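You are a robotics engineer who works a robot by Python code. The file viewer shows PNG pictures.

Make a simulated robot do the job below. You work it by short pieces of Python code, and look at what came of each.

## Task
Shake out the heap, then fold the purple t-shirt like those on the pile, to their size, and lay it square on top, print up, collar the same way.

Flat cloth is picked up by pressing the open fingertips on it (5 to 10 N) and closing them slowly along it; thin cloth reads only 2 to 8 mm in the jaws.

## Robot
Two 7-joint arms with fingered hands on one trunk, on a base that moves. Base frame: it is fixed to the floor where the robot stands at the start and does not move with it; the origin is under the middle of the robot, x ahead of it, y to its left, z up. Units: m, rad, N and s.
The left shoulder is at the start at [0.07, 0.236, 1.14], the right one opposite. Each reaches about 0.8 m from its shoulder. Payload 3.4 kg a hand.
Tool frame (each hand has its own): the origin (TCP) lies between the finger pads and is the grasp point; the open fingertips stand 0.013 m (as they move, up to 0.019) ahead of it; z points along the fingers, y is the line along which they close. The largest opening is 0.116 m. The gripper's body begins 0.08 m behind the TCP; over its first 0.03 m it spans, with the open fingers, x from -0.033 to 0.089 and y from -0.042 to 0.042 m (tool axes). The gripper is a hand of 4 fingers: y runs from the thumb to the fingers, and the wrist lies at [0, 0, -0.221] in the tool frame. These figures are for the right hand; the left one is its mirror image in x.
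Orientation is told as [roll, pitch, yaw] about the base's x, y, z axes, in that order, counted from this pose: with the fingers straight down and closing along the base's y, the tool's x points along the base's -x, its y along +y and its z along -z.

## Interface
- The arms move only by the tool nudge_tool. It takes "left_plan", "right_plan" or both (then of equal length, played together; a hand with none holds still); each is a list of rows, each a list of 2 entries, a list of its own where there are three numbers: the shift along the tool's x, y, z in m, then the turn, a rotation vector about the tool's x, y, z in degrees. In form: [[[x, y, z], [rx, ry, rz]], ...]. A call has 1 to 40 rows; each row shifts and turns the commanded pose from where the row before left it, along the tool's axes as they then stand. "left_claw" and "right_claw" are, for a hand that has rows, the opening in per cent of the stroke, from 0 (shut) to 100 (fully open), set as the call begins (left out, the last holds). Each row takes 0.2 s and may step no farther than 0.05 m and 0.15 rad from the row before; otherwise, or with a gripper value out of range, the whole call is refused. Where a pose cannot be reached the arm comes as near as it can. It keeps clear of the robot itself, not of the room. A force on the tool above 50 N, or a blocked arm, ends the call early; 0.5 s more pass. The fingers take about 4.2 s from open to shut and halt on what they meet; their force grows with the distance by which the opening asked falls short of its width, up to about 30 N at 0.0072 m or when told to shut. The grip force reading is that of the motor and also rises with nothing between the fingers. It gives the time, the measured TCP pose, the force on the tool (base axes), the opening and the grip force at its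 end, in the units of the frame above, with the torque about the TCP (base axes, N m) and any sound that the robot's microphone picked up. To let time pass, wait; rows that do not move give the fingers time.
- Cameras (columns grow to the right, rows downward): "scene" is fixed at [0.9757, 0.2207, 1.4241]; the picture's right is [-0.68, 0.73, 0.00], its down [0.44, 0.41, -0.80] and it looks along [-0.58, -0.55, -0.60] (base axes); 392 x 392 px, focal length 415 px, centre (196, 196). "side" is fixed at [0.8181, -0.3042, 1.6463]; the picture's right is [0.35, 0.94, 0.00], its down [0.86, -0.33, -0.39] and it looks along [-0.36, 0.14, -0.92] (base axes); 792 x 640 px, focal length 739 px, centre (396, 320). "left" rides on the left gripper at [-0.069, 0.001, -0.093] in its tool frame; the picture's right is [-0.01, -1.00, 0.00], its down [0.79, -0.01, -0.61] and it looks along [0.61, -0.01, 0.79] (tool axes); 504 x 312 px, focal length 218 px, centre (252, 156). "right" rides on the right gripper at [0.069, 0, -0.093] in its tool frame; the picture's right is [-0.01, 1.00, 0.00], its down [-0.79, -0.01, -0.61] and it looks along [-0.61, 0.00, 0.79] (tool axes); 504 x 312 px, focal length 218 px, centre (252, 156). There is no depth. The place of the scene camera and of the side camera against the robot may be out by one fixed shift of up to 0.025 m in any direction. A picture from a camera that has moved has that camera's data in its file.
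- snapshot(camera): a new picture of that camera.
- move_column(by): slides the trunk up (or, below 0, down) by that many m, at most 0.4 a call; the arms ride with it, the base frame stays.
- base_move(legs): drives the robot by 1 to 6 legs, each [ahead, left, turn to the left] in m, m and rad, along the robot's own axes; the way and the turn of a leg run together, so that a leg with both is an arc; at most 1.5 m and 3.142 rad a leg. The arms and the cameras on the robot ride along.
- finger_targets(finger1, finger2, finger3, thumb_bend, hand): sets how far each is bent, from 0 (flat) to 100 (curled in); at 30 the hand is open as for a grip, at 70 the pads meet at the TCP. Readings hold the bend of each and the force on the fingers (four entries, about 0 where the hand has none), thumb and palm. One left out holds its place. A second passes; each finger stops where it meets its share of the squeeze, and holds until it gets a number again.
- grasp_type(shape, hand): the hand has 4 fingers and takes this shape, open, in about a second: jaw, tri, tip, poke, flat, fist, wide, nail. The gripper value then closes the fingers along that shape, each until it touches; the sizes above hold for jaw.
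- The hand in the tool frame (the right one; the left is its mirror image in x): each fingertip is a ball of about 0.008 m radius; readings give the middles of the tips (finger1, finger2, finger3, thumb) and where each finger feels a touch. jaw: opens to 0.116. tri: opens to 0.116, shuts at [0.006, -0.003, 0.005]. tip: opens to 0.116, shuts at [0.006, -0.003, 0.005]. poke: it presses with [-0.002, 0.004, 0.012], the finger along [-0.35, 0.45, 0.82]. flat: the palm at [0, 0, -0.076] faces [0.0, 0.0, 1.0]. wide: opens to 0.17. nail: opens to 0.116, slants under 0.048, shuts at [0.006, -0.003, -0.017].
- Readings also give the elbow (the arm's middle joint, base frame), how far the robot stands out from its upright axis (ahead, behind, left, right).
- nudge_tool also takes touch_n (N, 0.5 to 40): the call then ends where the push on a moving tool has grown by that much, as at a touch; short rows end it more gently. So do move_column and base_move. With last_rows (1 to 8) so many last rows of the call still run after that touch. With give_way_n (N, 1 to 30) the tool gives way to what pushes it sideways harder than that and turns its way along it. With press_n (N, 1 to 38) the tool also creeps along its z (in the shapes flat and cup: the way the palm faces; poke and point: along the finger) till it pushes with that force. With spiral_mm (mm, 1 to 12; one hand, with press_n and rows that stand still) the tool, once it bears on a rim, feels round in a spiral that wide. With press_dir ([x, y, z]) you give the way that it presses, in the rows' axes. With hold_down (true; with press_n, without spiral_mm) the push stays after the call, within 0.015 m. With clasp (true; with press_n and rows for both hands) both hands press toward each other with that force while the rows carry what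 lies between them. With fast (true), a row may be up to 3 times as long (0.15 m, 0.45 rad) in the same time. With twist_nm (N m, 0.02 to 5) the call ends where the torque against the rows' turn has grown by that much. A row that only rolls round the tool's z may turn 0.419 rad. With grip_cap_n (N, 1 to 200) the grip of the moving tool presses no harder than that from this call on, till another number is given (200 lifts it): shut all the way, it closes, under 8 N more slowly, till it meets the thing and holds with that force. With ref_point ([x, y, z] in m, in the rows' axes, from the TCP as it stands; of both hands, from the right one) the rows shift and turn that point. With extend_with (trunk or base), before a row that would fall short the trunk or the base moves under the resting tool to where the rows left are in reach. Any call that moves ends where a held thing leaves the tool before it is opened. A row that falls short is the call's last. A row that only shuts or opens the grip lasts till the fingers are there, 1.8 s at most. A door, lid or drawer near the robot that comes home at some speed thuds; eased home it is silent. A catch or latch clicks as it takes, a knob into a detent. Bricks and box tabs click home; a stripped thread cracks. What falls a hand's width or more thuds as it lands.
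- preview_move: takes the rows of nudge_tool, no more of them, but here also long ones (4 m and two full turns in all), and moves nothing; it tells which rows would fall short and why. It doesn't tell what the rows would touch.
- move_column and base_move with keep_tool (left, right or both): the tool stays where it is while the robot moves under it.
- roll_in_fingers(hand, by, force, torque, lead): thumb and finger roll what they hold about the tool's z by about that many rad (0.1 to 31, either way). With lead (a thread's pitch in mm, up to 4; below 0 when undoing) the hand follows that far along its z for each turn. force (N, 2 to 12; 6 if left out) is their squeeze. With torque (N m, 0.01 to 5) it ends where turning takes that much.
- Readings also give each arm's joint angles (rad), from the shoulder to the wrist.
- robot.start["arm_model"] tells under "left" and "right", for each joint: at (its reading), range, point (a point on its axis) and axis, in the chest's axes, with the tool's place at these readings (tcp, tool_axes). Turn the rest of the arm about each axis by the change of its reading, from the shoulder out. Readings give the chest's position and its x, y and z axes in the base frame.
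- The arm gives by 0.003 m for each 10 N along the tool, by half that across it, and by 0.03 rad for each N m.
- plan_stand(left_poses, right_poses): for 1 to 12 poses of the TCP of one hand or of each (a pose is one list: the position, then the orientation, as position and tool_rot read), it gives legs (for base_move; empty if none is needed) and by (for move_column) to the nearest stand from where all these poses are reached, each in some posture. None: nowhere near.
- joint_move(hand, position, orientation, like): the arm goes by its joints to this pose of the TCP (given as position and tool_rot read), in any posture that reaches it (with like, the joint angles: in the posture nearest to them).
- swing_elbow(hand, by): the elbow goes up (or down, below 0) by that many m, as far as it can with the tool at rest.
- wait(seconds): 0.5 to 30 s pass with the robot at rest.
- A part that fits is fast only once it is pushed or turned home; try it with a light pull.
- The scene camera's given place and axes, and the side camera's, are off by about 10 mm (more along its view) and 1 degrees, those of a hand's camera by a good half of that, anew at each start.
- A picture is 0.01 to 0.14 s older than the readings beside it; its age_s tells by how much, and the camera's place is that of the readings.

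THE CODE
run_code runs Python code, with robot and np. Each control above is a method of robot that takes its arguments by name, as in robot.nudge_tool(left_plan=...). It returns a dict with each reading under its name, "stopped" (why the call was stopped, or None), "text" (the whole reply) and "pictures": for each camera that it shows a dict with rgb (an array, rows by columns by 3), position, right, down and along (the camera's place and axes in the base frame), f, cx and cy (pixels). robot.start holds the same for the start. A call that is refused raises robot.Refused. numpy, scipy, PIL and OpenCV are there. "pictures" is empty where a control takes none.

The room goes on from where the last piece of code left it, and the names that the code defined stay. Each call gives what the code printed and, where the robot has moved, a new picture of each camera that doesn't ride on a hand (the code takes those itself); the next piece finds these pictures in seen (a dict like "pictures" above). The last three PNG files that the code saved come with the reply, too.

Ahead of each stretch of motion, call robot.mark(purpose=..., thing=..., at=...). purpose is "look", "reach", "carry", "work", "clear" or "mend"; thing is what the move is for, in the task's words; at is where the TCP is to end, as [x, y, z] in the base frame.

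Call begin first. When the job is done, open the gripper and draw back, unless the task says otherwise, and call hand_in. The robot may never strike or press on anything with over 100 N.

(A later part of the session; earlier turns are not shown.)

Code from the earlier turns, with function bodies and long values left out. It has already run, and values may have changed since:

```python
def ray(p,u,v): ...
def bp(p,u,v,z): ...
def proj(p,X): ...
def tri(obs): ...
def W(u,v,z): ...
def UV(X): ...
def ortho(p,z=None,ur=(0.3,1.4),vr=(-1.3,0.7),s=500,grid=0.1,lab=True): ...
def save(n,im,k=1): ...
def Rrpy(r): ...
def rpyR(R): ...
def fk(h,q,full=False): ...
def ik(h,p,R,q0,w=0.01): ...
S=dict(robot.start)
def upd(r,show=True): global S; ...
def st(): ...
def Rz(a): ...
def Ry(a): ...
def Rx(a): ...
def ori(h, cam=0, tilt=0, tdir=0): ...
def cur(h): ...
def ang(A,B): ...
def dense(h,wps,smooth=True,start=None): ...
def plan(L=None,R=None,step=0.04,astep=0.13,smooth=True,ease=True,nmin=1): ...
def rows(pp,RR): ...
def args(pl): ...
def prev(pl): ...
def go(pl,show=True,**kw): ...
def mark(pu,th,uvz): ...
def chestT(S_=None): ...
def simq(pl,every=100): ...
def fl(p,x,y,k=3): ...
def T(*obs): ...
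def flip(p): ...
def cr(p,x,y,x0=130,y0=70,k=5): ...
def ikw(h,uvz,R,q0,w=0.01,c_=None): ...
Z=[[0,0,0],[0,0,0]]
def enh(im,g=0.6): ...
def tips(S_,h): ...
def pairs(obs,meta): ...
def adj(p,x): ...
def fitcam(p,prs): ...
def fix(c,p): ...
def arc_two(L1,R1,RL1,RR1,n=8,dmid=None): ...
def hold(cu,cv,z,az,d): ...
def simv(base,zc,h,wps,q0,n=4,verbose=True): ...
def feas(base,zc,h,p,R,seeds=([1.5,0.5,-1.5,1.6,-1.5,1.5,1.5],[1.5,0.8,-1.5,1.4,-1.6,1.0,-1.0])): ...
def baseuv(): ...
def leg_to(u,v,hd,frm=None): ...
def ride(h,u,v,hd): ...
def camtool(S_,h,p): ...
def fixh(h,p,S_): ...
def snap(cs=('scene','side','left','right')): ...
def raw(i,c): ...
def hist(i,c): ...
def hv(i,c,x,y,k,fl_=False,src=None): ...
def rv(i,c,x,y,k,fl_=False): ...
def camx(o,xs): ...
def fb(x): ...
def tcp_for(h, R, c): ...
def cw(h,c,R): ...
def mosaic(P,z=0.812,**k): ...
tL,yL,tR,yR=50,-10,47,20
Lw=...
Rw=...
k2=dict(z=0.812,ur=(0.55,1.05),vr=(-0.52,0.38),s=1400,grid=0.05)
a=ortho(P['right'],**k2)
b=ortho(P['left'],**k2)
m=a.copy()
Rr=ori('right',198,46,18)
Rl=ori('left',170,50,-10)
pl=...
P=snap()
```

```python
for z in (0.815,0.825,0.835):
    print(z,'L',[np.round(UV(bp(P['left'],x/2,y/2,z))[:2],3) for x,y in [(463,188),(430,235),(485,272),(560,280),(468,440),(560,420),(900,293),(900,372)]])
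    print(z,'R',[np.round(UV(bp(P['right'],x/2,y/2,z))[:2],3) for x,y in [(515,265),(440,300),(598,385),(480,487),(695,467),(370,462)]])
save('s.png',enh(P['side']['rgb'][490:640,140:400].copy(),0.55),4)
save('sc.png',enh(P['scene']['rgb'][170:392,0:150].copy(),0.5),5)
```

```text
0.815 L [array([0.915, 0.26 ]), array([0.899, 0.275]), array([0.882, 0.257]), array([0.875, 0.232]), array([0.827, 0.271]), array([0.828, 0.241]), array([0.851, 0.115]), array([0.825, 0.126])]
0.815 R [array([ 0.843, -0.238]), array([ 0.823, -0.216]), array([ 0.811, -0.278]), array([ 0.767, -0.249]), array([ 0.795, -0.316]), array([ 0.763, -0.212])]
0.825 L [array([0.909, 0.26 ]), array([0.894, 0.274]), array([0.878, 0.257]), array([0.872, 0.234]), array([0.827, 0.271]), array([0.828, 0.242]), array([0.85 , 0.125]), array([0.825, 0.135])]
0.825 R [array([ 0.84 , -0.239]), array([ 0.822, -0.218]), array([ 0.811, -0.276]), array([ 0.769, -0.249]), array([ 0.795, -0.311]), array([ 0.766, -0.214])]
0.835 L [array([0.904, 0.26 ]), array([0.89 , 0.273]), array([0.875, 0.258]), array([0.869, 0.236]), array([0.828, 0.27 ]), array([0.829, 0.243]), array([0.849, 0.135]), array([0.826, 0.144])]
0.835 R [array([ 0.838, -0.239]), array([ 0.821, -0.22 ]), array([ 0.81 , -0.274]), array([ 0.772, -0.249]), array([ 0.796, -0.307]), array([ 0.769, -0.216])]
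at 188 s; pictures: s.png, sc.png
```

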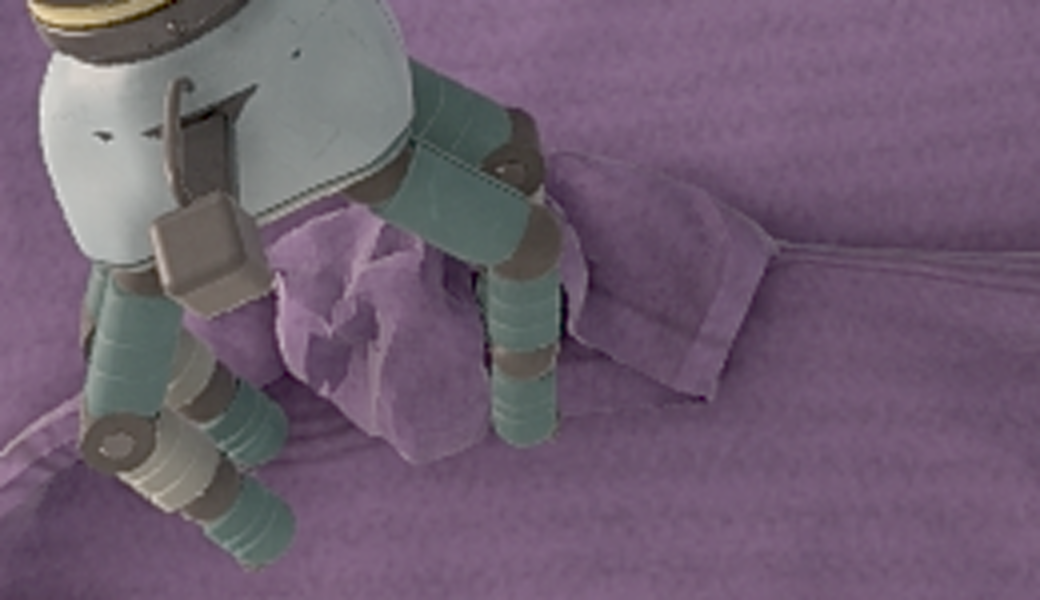

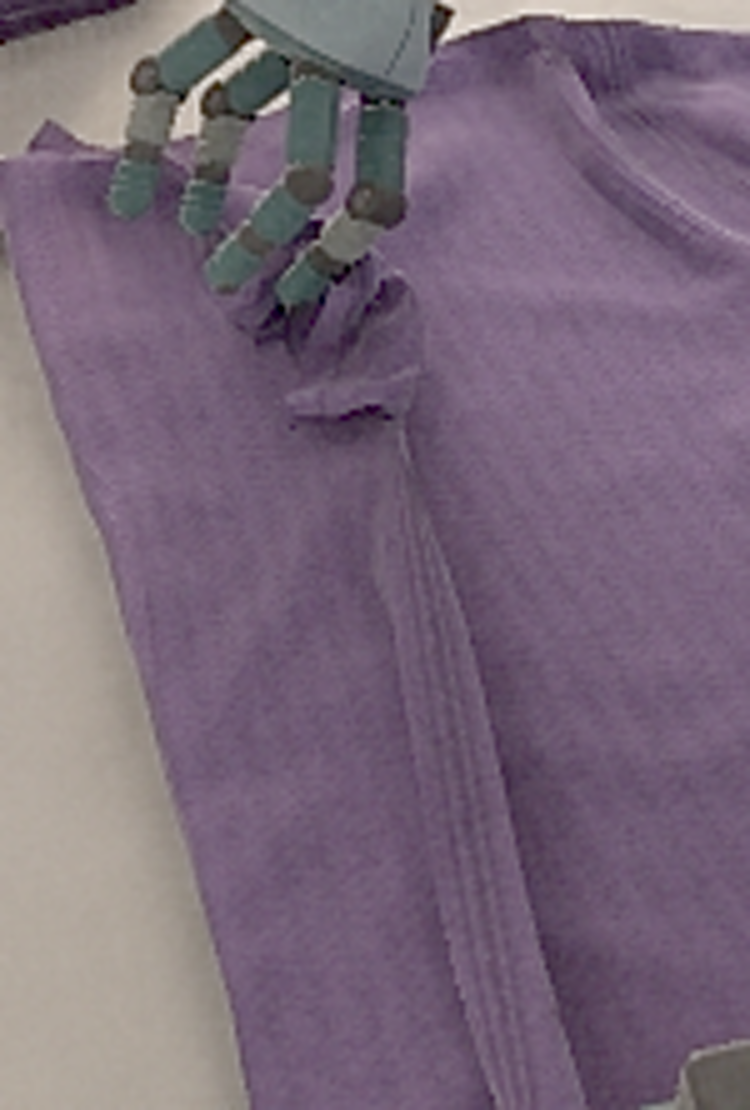

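```python
RLh=ori('left',-90,18,180);RRh=ori('right',90,25,180)
pL=UV(S['left_position']);pR=UV(S['right_position'])
pl=plan(L=[(pL+[0,0,0.035],ori('left',180,40,-8)),((0.862,0.228,0.875),RLh)],R=[(pR+[0,0,0.05],ori('right',185,38,15)),((0.835,-0.235,0.89),RRh)],step=0.03)
r=prev(pl);simq(pl)
mark('mend','the t-shirt\'s far hem corner and sleeve',(0.862,0.228,0.875))
if 'every row is in reach' in r['text']: go(pl,left_claw=28,right_claw=36)
Pa=P
P=snap();save('l.png',enh(flip(P['left'])),2);save('r.png',enh(flip(P['right'])),2)
```

```text
rows 18
every row is in reach
left fingertips at the last pose, as now bent (base frame): [[0.872, 0.008, 0.879], [0.861, -0.028, 0.879], [0.908, -0.042, 0.863], [0.917, -0.006, 0.862]]
right fingertips at the last pose, as now bent (base frame): [[0.703, -0.464, 0.9], [0.713, -0.427, 0.9], [0.774, -0.445, 0.871], [0.762, -0.481, 0.871]]
left end [ 1.51  0.29 -1.75  0.81 -1.34  1.68  0.45] maxerr 0.0
right end [ 1.49  0.67 -1.65  1.07 -1.38  1.82  0.45] maxerr 0.0
t 192.2 stopped None base [0.3192, -0.0621, -0.226] chest [0.33  0.029 1.157]
  left uvz [0.8619 0.2279 0.8748] z [-0.31  0.   -0.95] x [ 0. -1. -0.] F [0.6, -0.5, 0.0] w 0.0319 gf 0.0 q [ 1.43  0.32 -1.53  0.86 -1.53  1.75  0.49] elb [0.65 0.34 1.12]
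  right uvz [ 0.8355 -0.2348  0.8903] z [-0.42  0.   -0.91] x [-0. -1. -0.] F [-1.1, -0.8, 0.2] w 0.0418 gf 0.2 q [ 1.35  0.68 -1.4   1.1  -1.54  1.91  0.48] elb [ 0.64 -0.34  1.11]
at 192 s; pictures: scene, side, l.png, r.png
```

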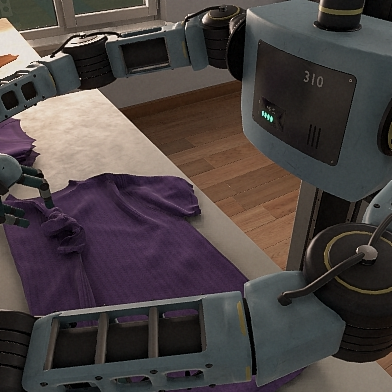

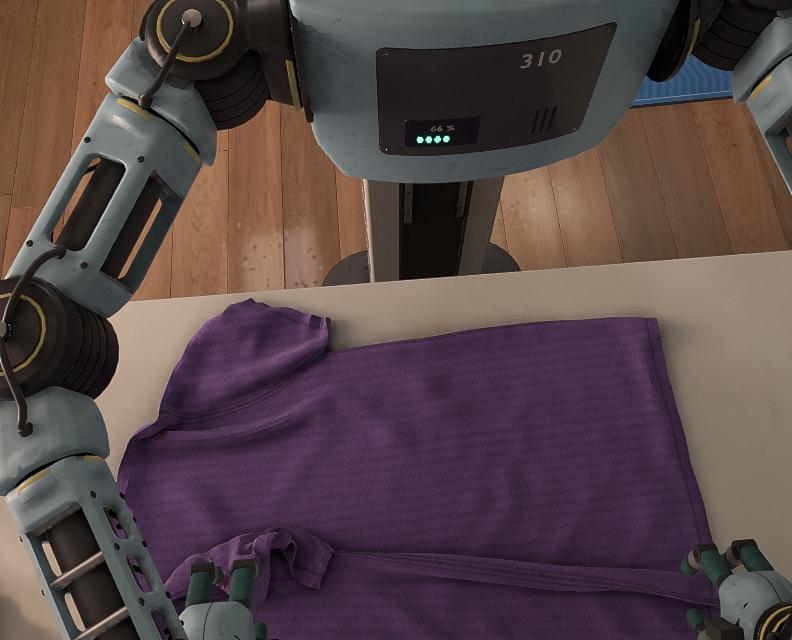

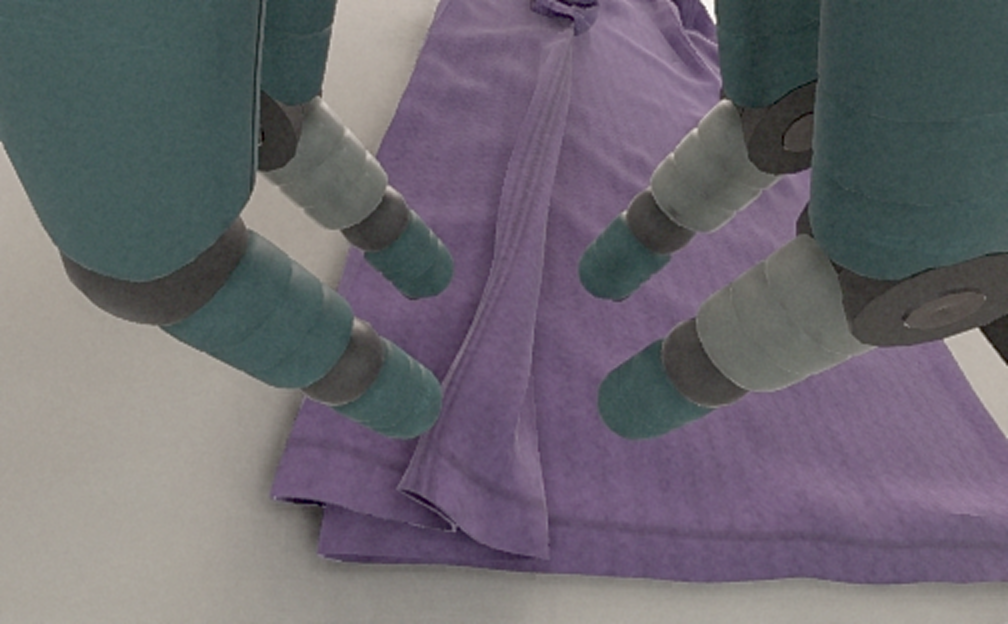

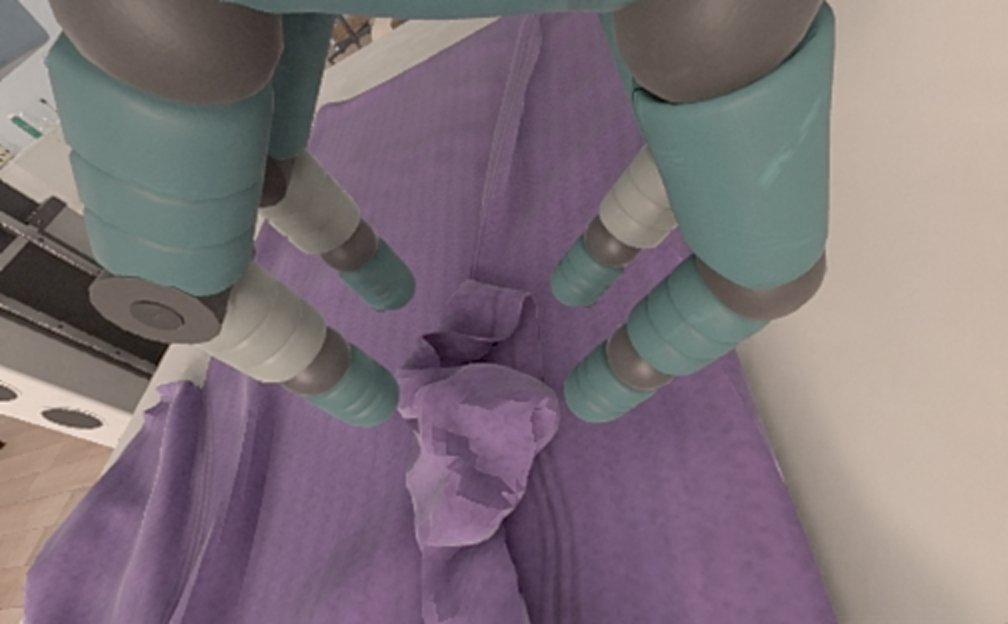

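```python
T(fl(P['left'],398,487,2),(Pa['left'],485/2,272/2))
T(fl(P['left'],547,557,2),(Pa['left'],468/2,440/2))
T(fl(P['left'],273,497,2),(Pa['left'],463/2,188/2))
T(fl(P['left'],319,553,2),(Pa['left'],430/2,235/2))
for z in (0.82,0.83): print([np.round(UV(bp(*fl(P['left'],x,y,2),z)),3) for x,y in [(425,430),(455,370),(480,310),(535,400)]])
T(fl(P['right'],558,405,2),(Pa['right'],515/2,265/2))
T(fl(P['right'],490,535,2),(Pa['right'],598/2,385/2))
T(fl(P['right'],530,295,2),(P['side'],318,589))
print([np.round(UV(t),3) for t in tips(S,'left')],[np.round(UV(t),3) for t in tips(S,'right')])
```

```text
[0.878 0.258 0.826] [array([0.2, 0.4]), array([-0.3,  0.3])]
[0.827 0.271 0.813] [array([-0.1, -0.3]), array([ 0.2, -0.2])]
[0.911 0.261 0.821] [array([0.6, 2.3]), array([-1.4,  1.2])]
[0.895 0.274 0.821] [array([0.4, 1.3]), array([-0.8,  0.6])]
[array([0.872, 0.238, 0.82 ]), array([0.863, 0.214, 0.82 ]), array([0.855, 0.184, 0.82 ]), array([0.832, 0.221, 0.82 ])]
[array([0.873, 0.242, 0.83 ]), array([0.865, 0.219, 0.83 ]), array([0.858, 0.192, 0.83 ]), array([0.836, 0.226, 0.83 ])]
[ 0.836 -0.24   0.843] [array([-0.3,  0.6]), array([0.5, 0.7])]
[ 0.809 -0.274  0.838] [array([-1.7,  2.5]), array([1.8, 2.5])]
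[ 0.82  -0.164  0.815] [array([-2.1,  1. ]), array([-0.7, -2.2])]
[array([0.838, 0.247, 0.879]), array([0.838, 0.209, 0.878]), array([0.884, 0.209, 0.863]), array([0.883, 0.246, 0.863])] [array([ 0.807, -0.254,  0.898]), array([ 0.807, -0.216,  0.898]), array([ 0.859, -0.216,  0.875]), array([ 0.86 , -0.253,  0.873])]
at 192 s; pictures: none, as the robot has not moved
```

```python
RLh=ori('left',-107,20,163)
pl=plan(L=[((0.859,0.229,0.8365),RLh),((0.849,0.232,0.835),RLh)],R=[((0.828,-0.25,0.846),RRh),((0.818,-0.25,0.842),RRh)],step=0.013)
r=prev(pl)
mark('mend','the t-shirt\'s far hem corner and sleeve',(0.849,0.232,0.835))
if 'every row is in reach' in r['text']:
    go(pl)
    P=snap(['left','right']);a=np.hstack([enh(flip(P['left'])),enh(flip(P['right']))])
    upd(robot.nudge_tool(left_plan=[Z],right_plan=[Z],left_claw=0,right_claw=0))
    P=snap(['left','right']);save('l.png',np.vstack([a,np.hstack([enh(flip(P['left'])),enh(flip(P['right']))])]),1.6)
```

```text
rows 5
every row is in reach
left fingertips at the last pose, as now bent (base frame): [[0.87, 0.019, 0.839], [0.849, -0.012, 0.839], [0.887, -0.037, 0.823], [0.907, -0.006, 0.822]]
right fingertips at the last pose, as now bent (base frame): [[0.686, -0.475, 0.849], [0.697, -0.438, 0.849], [0.747, -0.453, 0.826], [0.737, -0.489, 0.825]]
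t 194.5 stopped None base [0.3192, -0.0621, -0.226] chest [0.33  0.029 1.157]
  left uvz [0.8489 0.2317 0.8347] z [-0.33  0.1  -0.94] x [-0.3  -0.95 -0.  ] F [0.6, -0.6, -0.7] w 0.0319 gf 0.0 q [ 1.37  0.29 -1.6   0.85 -1.59  1.73  0.22] elb [0.65 0.33 1.1 ]
  right uvz [ 0.8181 -0.2504  0.8415] z [-0.42  0.   -0.91] x [-0. -1. -0.] F [-1.1, -1.1, 0.0] w 0.0418 gf 0.1 q [ 1.26  0.75 -1.42  1.16 -1.56  1.81  0.47] elb [ 0.63 -0.36  1.09]
t 197.0 stopped None base [0.3192, -0.0621, -0.226] chest [0.33  0.029 1.157]
  left uvz [0.8487 0.2321 0.835 ] z [-0.33  0.1  -0.94] x [-0.3  -0.95 -0.  ] F [1.0, -0.9, -0.7] w 0.0 gf 30.3 q [ 1.37  0.29 -1.6   0.86 -1.59  1.73  0.22] elb [0.65 0.33 1.1 ]
  right uvz [ 0.8181 -0.2503  0.8416] z [-0.42  0.   -0.91] x [-0. -1. -0.] F [-1.0, -0.7, 0.0] w 0.0 gf 30.8 q [ 1.26  0.75 -1.42  1.16 -1.56  1.81  0.47] elb [ 0.63 -0.36  1.09]
at 197 s; pictures: scene, side, l.png
```

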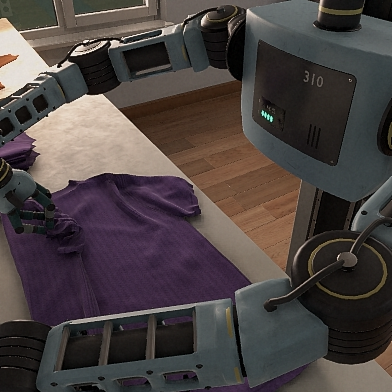

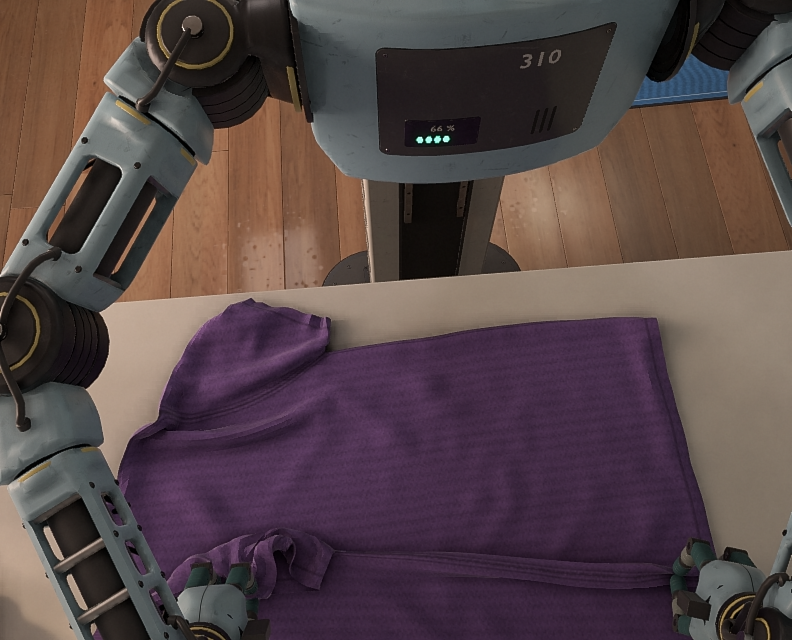

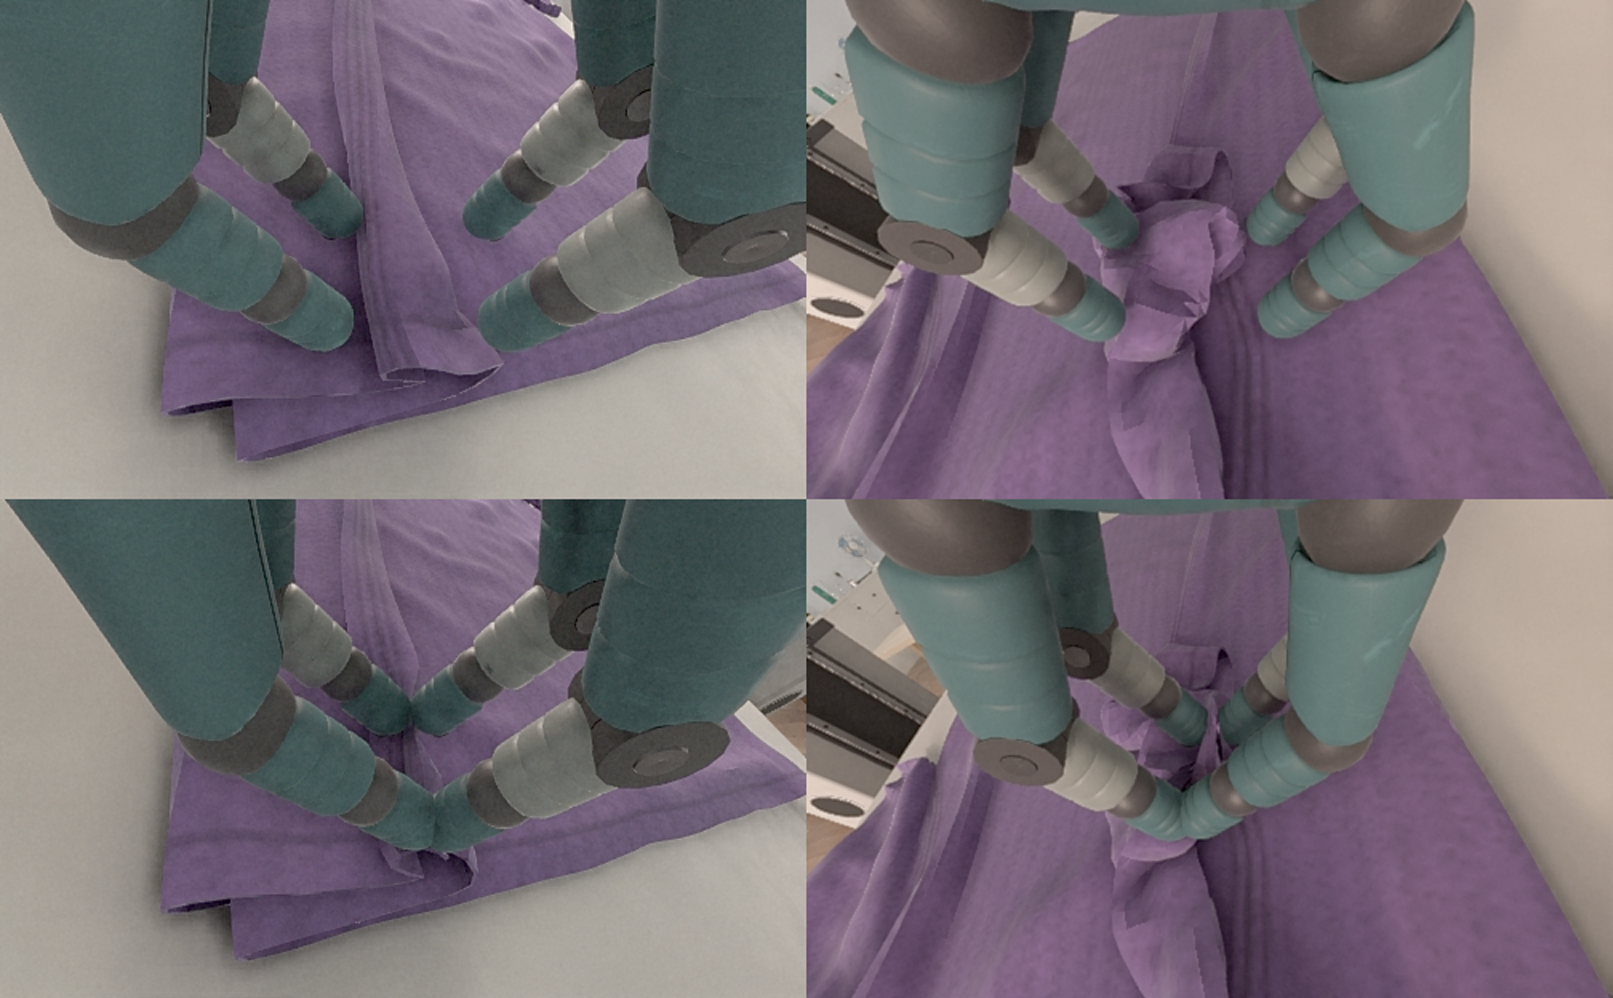

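```python
pl=plan(L=[((0.845,0.235,0.88),ori('left',-100,10,163)),((0.78,0.25,0.94),ori('left',-90,0,0))],
        R=[((0.85,-0.25,0.91),ori('right',90,8,180)),((0.94,-0.25,0.968),ori('right',90,12,0))],step=0.022)
r=prev(pl)
mark('mend','the t-shirt\'s far sleeve',(0.94,-0.25,0.968))
if 'every row is in reach' in r['text']: go(pl,left_claw=32)
P=snap();save('l.png',enh(flip(P['left'])),2);save('r.png',enh(flip(P['right'])),2);save('o.png',enh(ortho(P['scene'],**k2),0.6))
```

```text
rows 9
every row is in reach
left fingertips at the last pose, as now bent (base frame): [[0.814, 0.047, 0.935], [0.806, 0.01, 0.938], [0.821, 0.006, 0.937], [0.823, 0.044, 0.936]]
right fingertips at the last pose, as now bent (base frame): [[0.826, -0.514, 0.961], [0.843, -0.479, 0.964], [0.858, -0.483, 0.967], [0.834, -0.516, 0.964]]
t 200.1 stopped None base [0.3192, -0.0621, -0.226] chest [0.329 0.029 1.157]
  left uvz [0.7794 0.2501 0.9397] z [-0. -0. -1.] x [ 0. -1.  0.] F [0.9, -0.8, -0.6] w 0.0381 gf 0.0 q [ 1.51  0.89 -1.48  1.85 -1.59  1.62  0.92] elb [0.57 0.47 1.15]
  right uvz [ 0.9406 -0.2498  0.9676] z [ 0.2  -0.   -0.98] x [-0. -1.  0.] F [0.0, 0.8, -0.2] w 0.0 gf 30.1 q [ 1.45  0.84 -1.3   1.34 -1.8   1.56  0.53] elb [ 0.62 -0.38  1.14]
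at 200 s; pictures: scene, side, l.png, r.png, o.png
```

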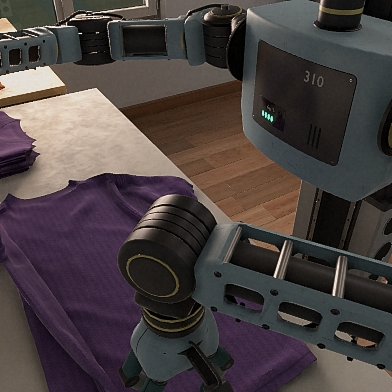

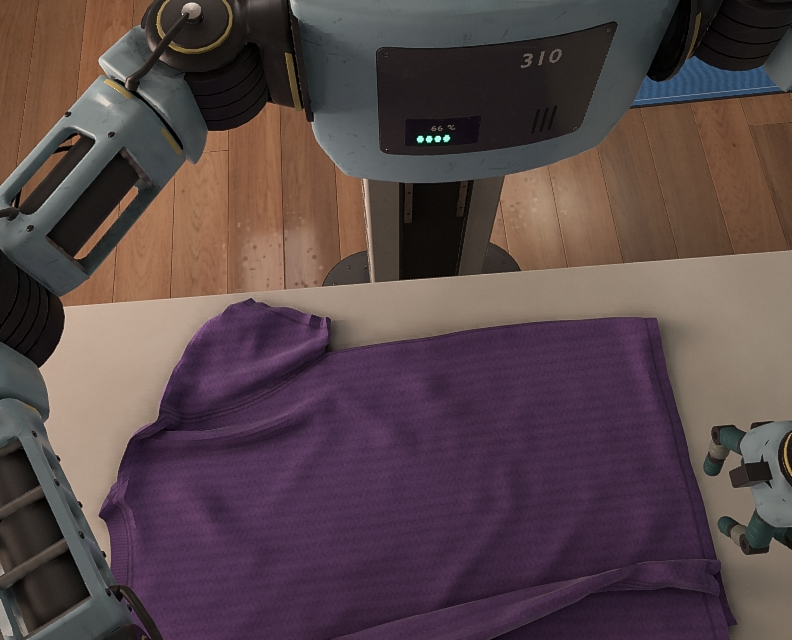

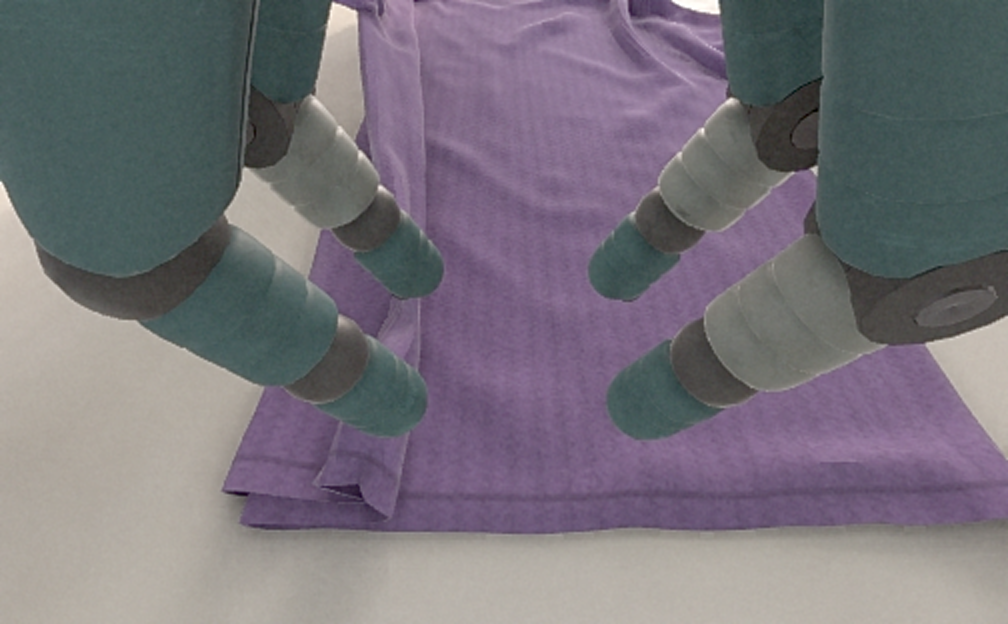

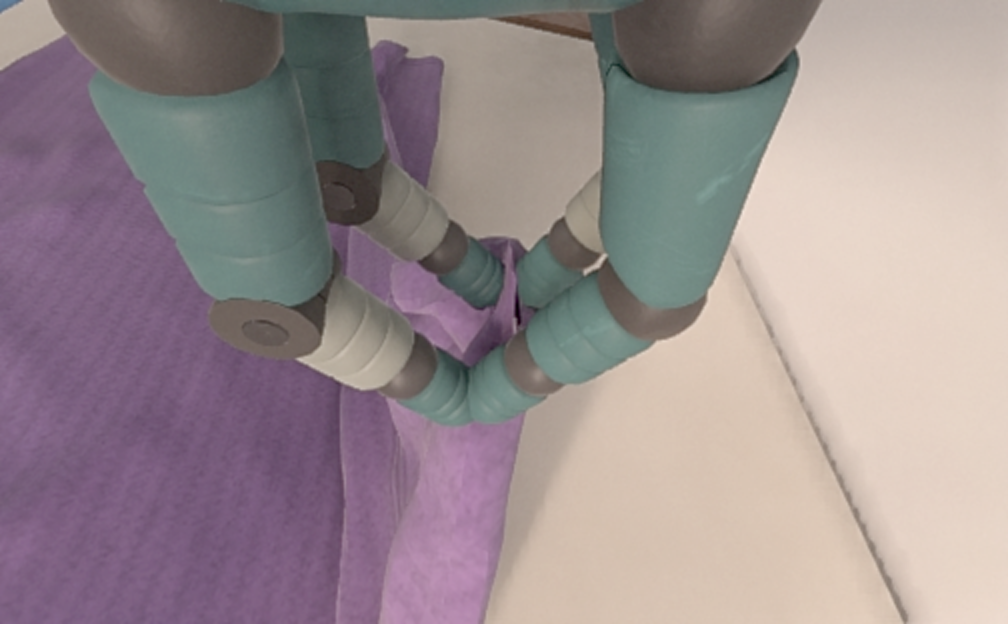

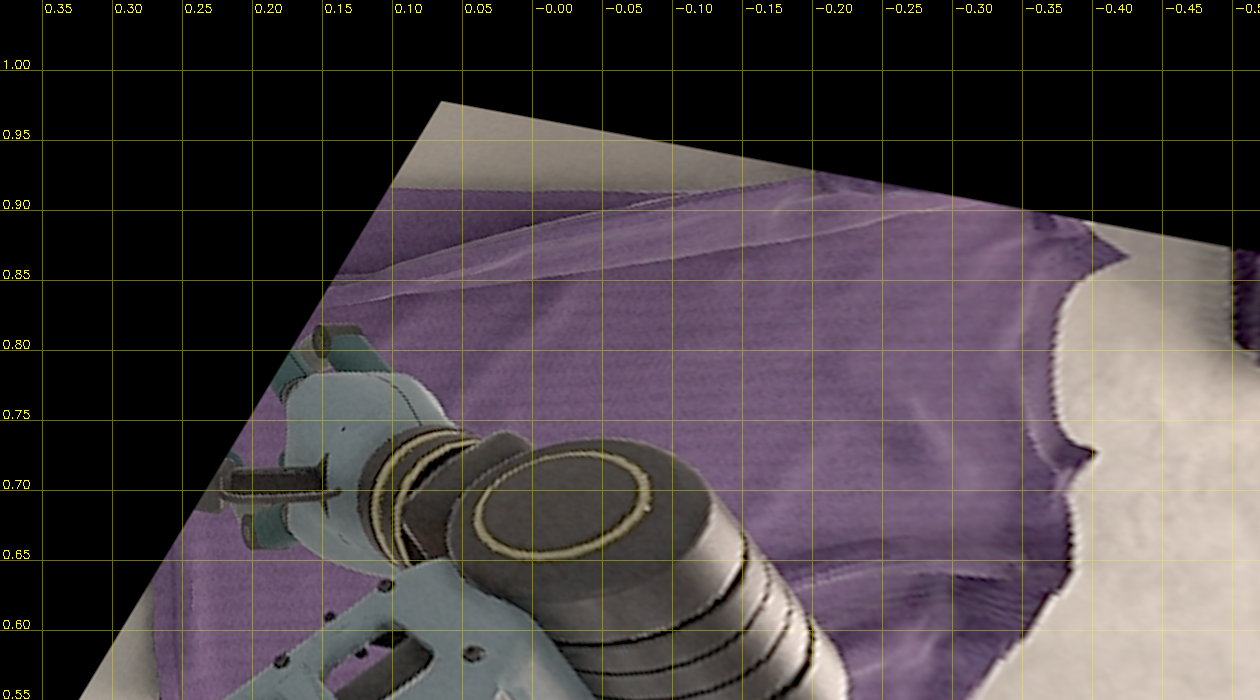

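```python
pl=plan(R=[((0.88,-0.25,0.938),ori('right',90,24,0)),((0.825,-0.25,0.893),ori('right',90,35,0)),((0.79,-0.25,0.855),ori('right',90,42,0))],step=0.02)
r=prev(pl)
mark('work','fold the t-shirt\'s far side in',(0.79,-0.25,0.855))
if 'every row is in reach' in r['text']: go(pl)
P=snap();save('r.png',enh(flip(P['right'])),2);save('o.png',enh(ortho(P['scene'],**k2),0.6));save('o2.png',enh(ortho(P['right'],**k2),0.7))
```

```text
rows 10
every row is in reach
right fingertips at the last pose, as now bent (base frame): [[0.686, -0.474, 0.845], [0.701, -0.439, 0.852], [0.712, -0.442, 0.862], [0.691, -0.475, 0.853]]
t 202.7 stopped None base [0.3192, -0.0621, -0.226] chest [0.328 0.029 1.156]
  left uvz [0.7796 0.2499 0.9397] z [-0. -0. -1.] x [ 0. -1.  0.] F [0.5, -0.6, -0.5] w 0.0381 gf 0.1 q [ 1.51  0.89 -1.48  1.85 -1.59  1.62  0.91] elb [0.57 0.47 1.15]
  right uvz [ 0.7902 -0.2494  0.8545] z [ 0.67  0.   -0.74] x [-0. -1. -0.] F [1.2, 1.4, -0.3] w 0.0 gf 29.4 q [ 1.    1.5  -1.54  2.36 -2.77  0.94  1.37] elb [ 0.46 -0.47  1.13]
at 203 s; pictures: scene, side, r.png, o.png, o2.png
```

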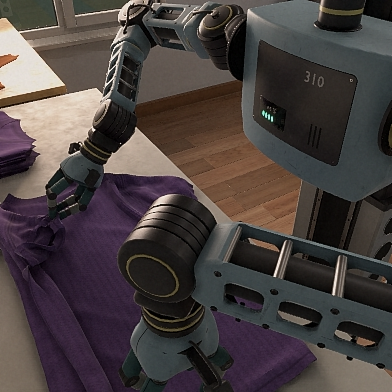

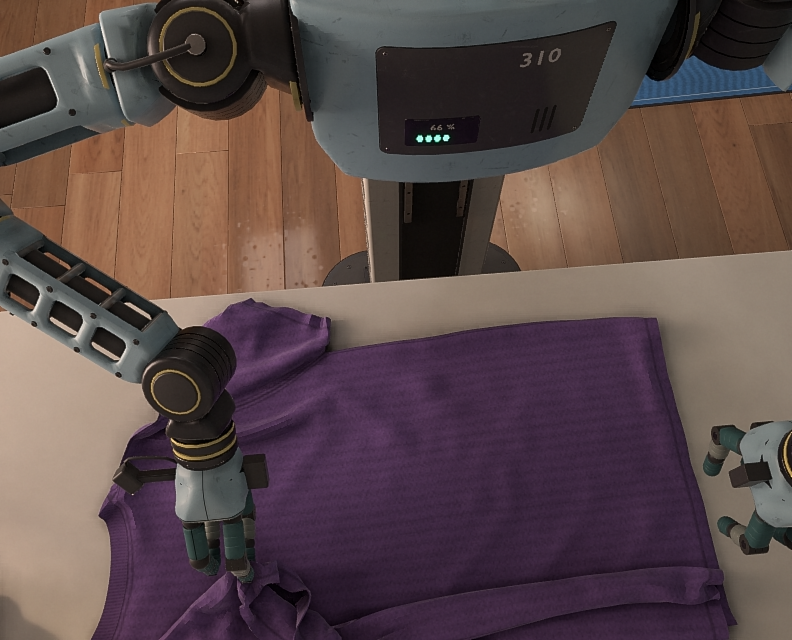

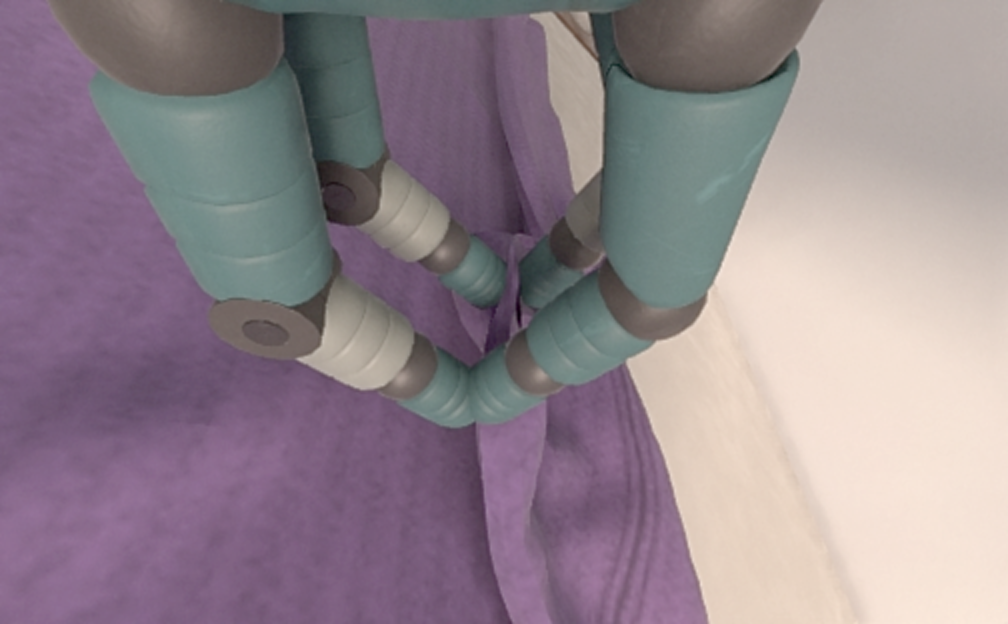

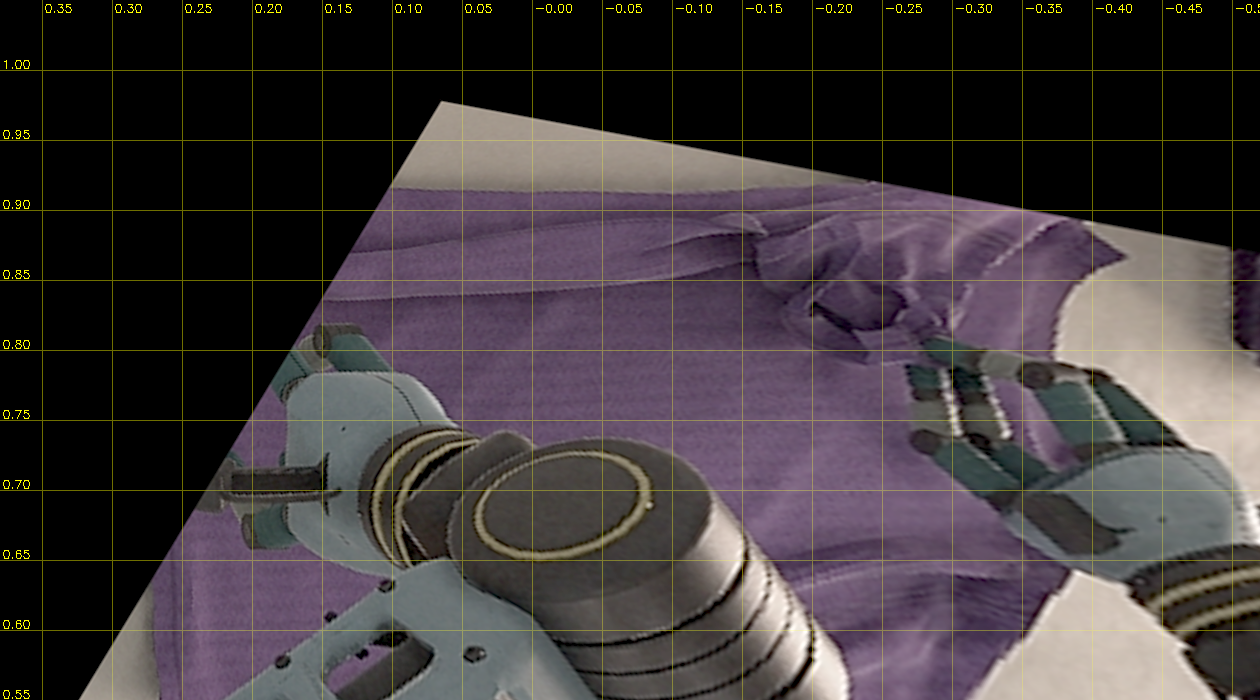

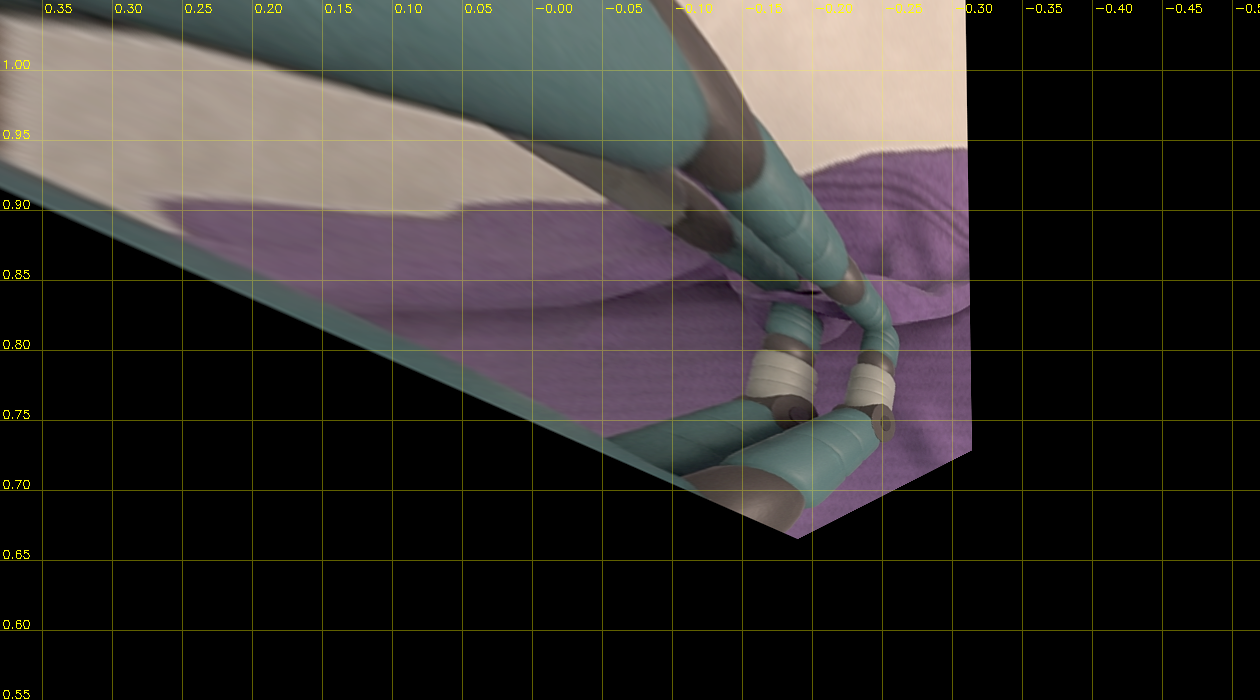

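```python
pl=plan(R=[((0.738,-0.258,0.848),ori('right',95,35,20))],step=0.014)
r=prev(pl)
mark('work','fold the t-shirt\'s far side in',(0.738,-0.258,0.848))
if 'every row is in reach' in r['text']: go(pl)
P=snap();save('r.png',enh(flip(P['right'])),2);save('o.png',enh(ortho(P['scene'],**k2),0.6));save('o2.png',enh(ortho(P['right'],**k2),0.7))
```

```text
rows 4
every row is in reach
right fingertips at the last pose, as now bent (base frame): [[0.635, -0.467, 0.836], [0.646, -0.431, 0.848], [0.658, -0.434, 0.856], [0.641, -0.469, 0.843]]
t 208.4 stopped None base [0.3192, -0.0621, -0.226] chest [0.328 0.029 1.156]
  left uvz [0.7796 0.2498 0.9397] z [-0. -0. -1.] x [ 0. -1.  0.] F [1.0, -0.9, -0.7] w 0.0381 gf 0.0 q [ 1.51  0.89 -1.48  1.85 -1.59  1.62  0.91] elb [0.57 0.47 1.15]
  right uvz [ 0.7386 -0.258   0.8476] z [ 0.54  0.2  -0.82] x [ 0.13 -0.98 -0.15] F [1.6, 0.0, -0.3] w 0.0 gf 30.1 q [ 0.96  1.74 -1.52  2.4  -2.4   0.62  1.02] elb [ 0.41 -0.48  1.17]
at 209 s; pictures: scene, side, r.png, o.png, o2.png
```

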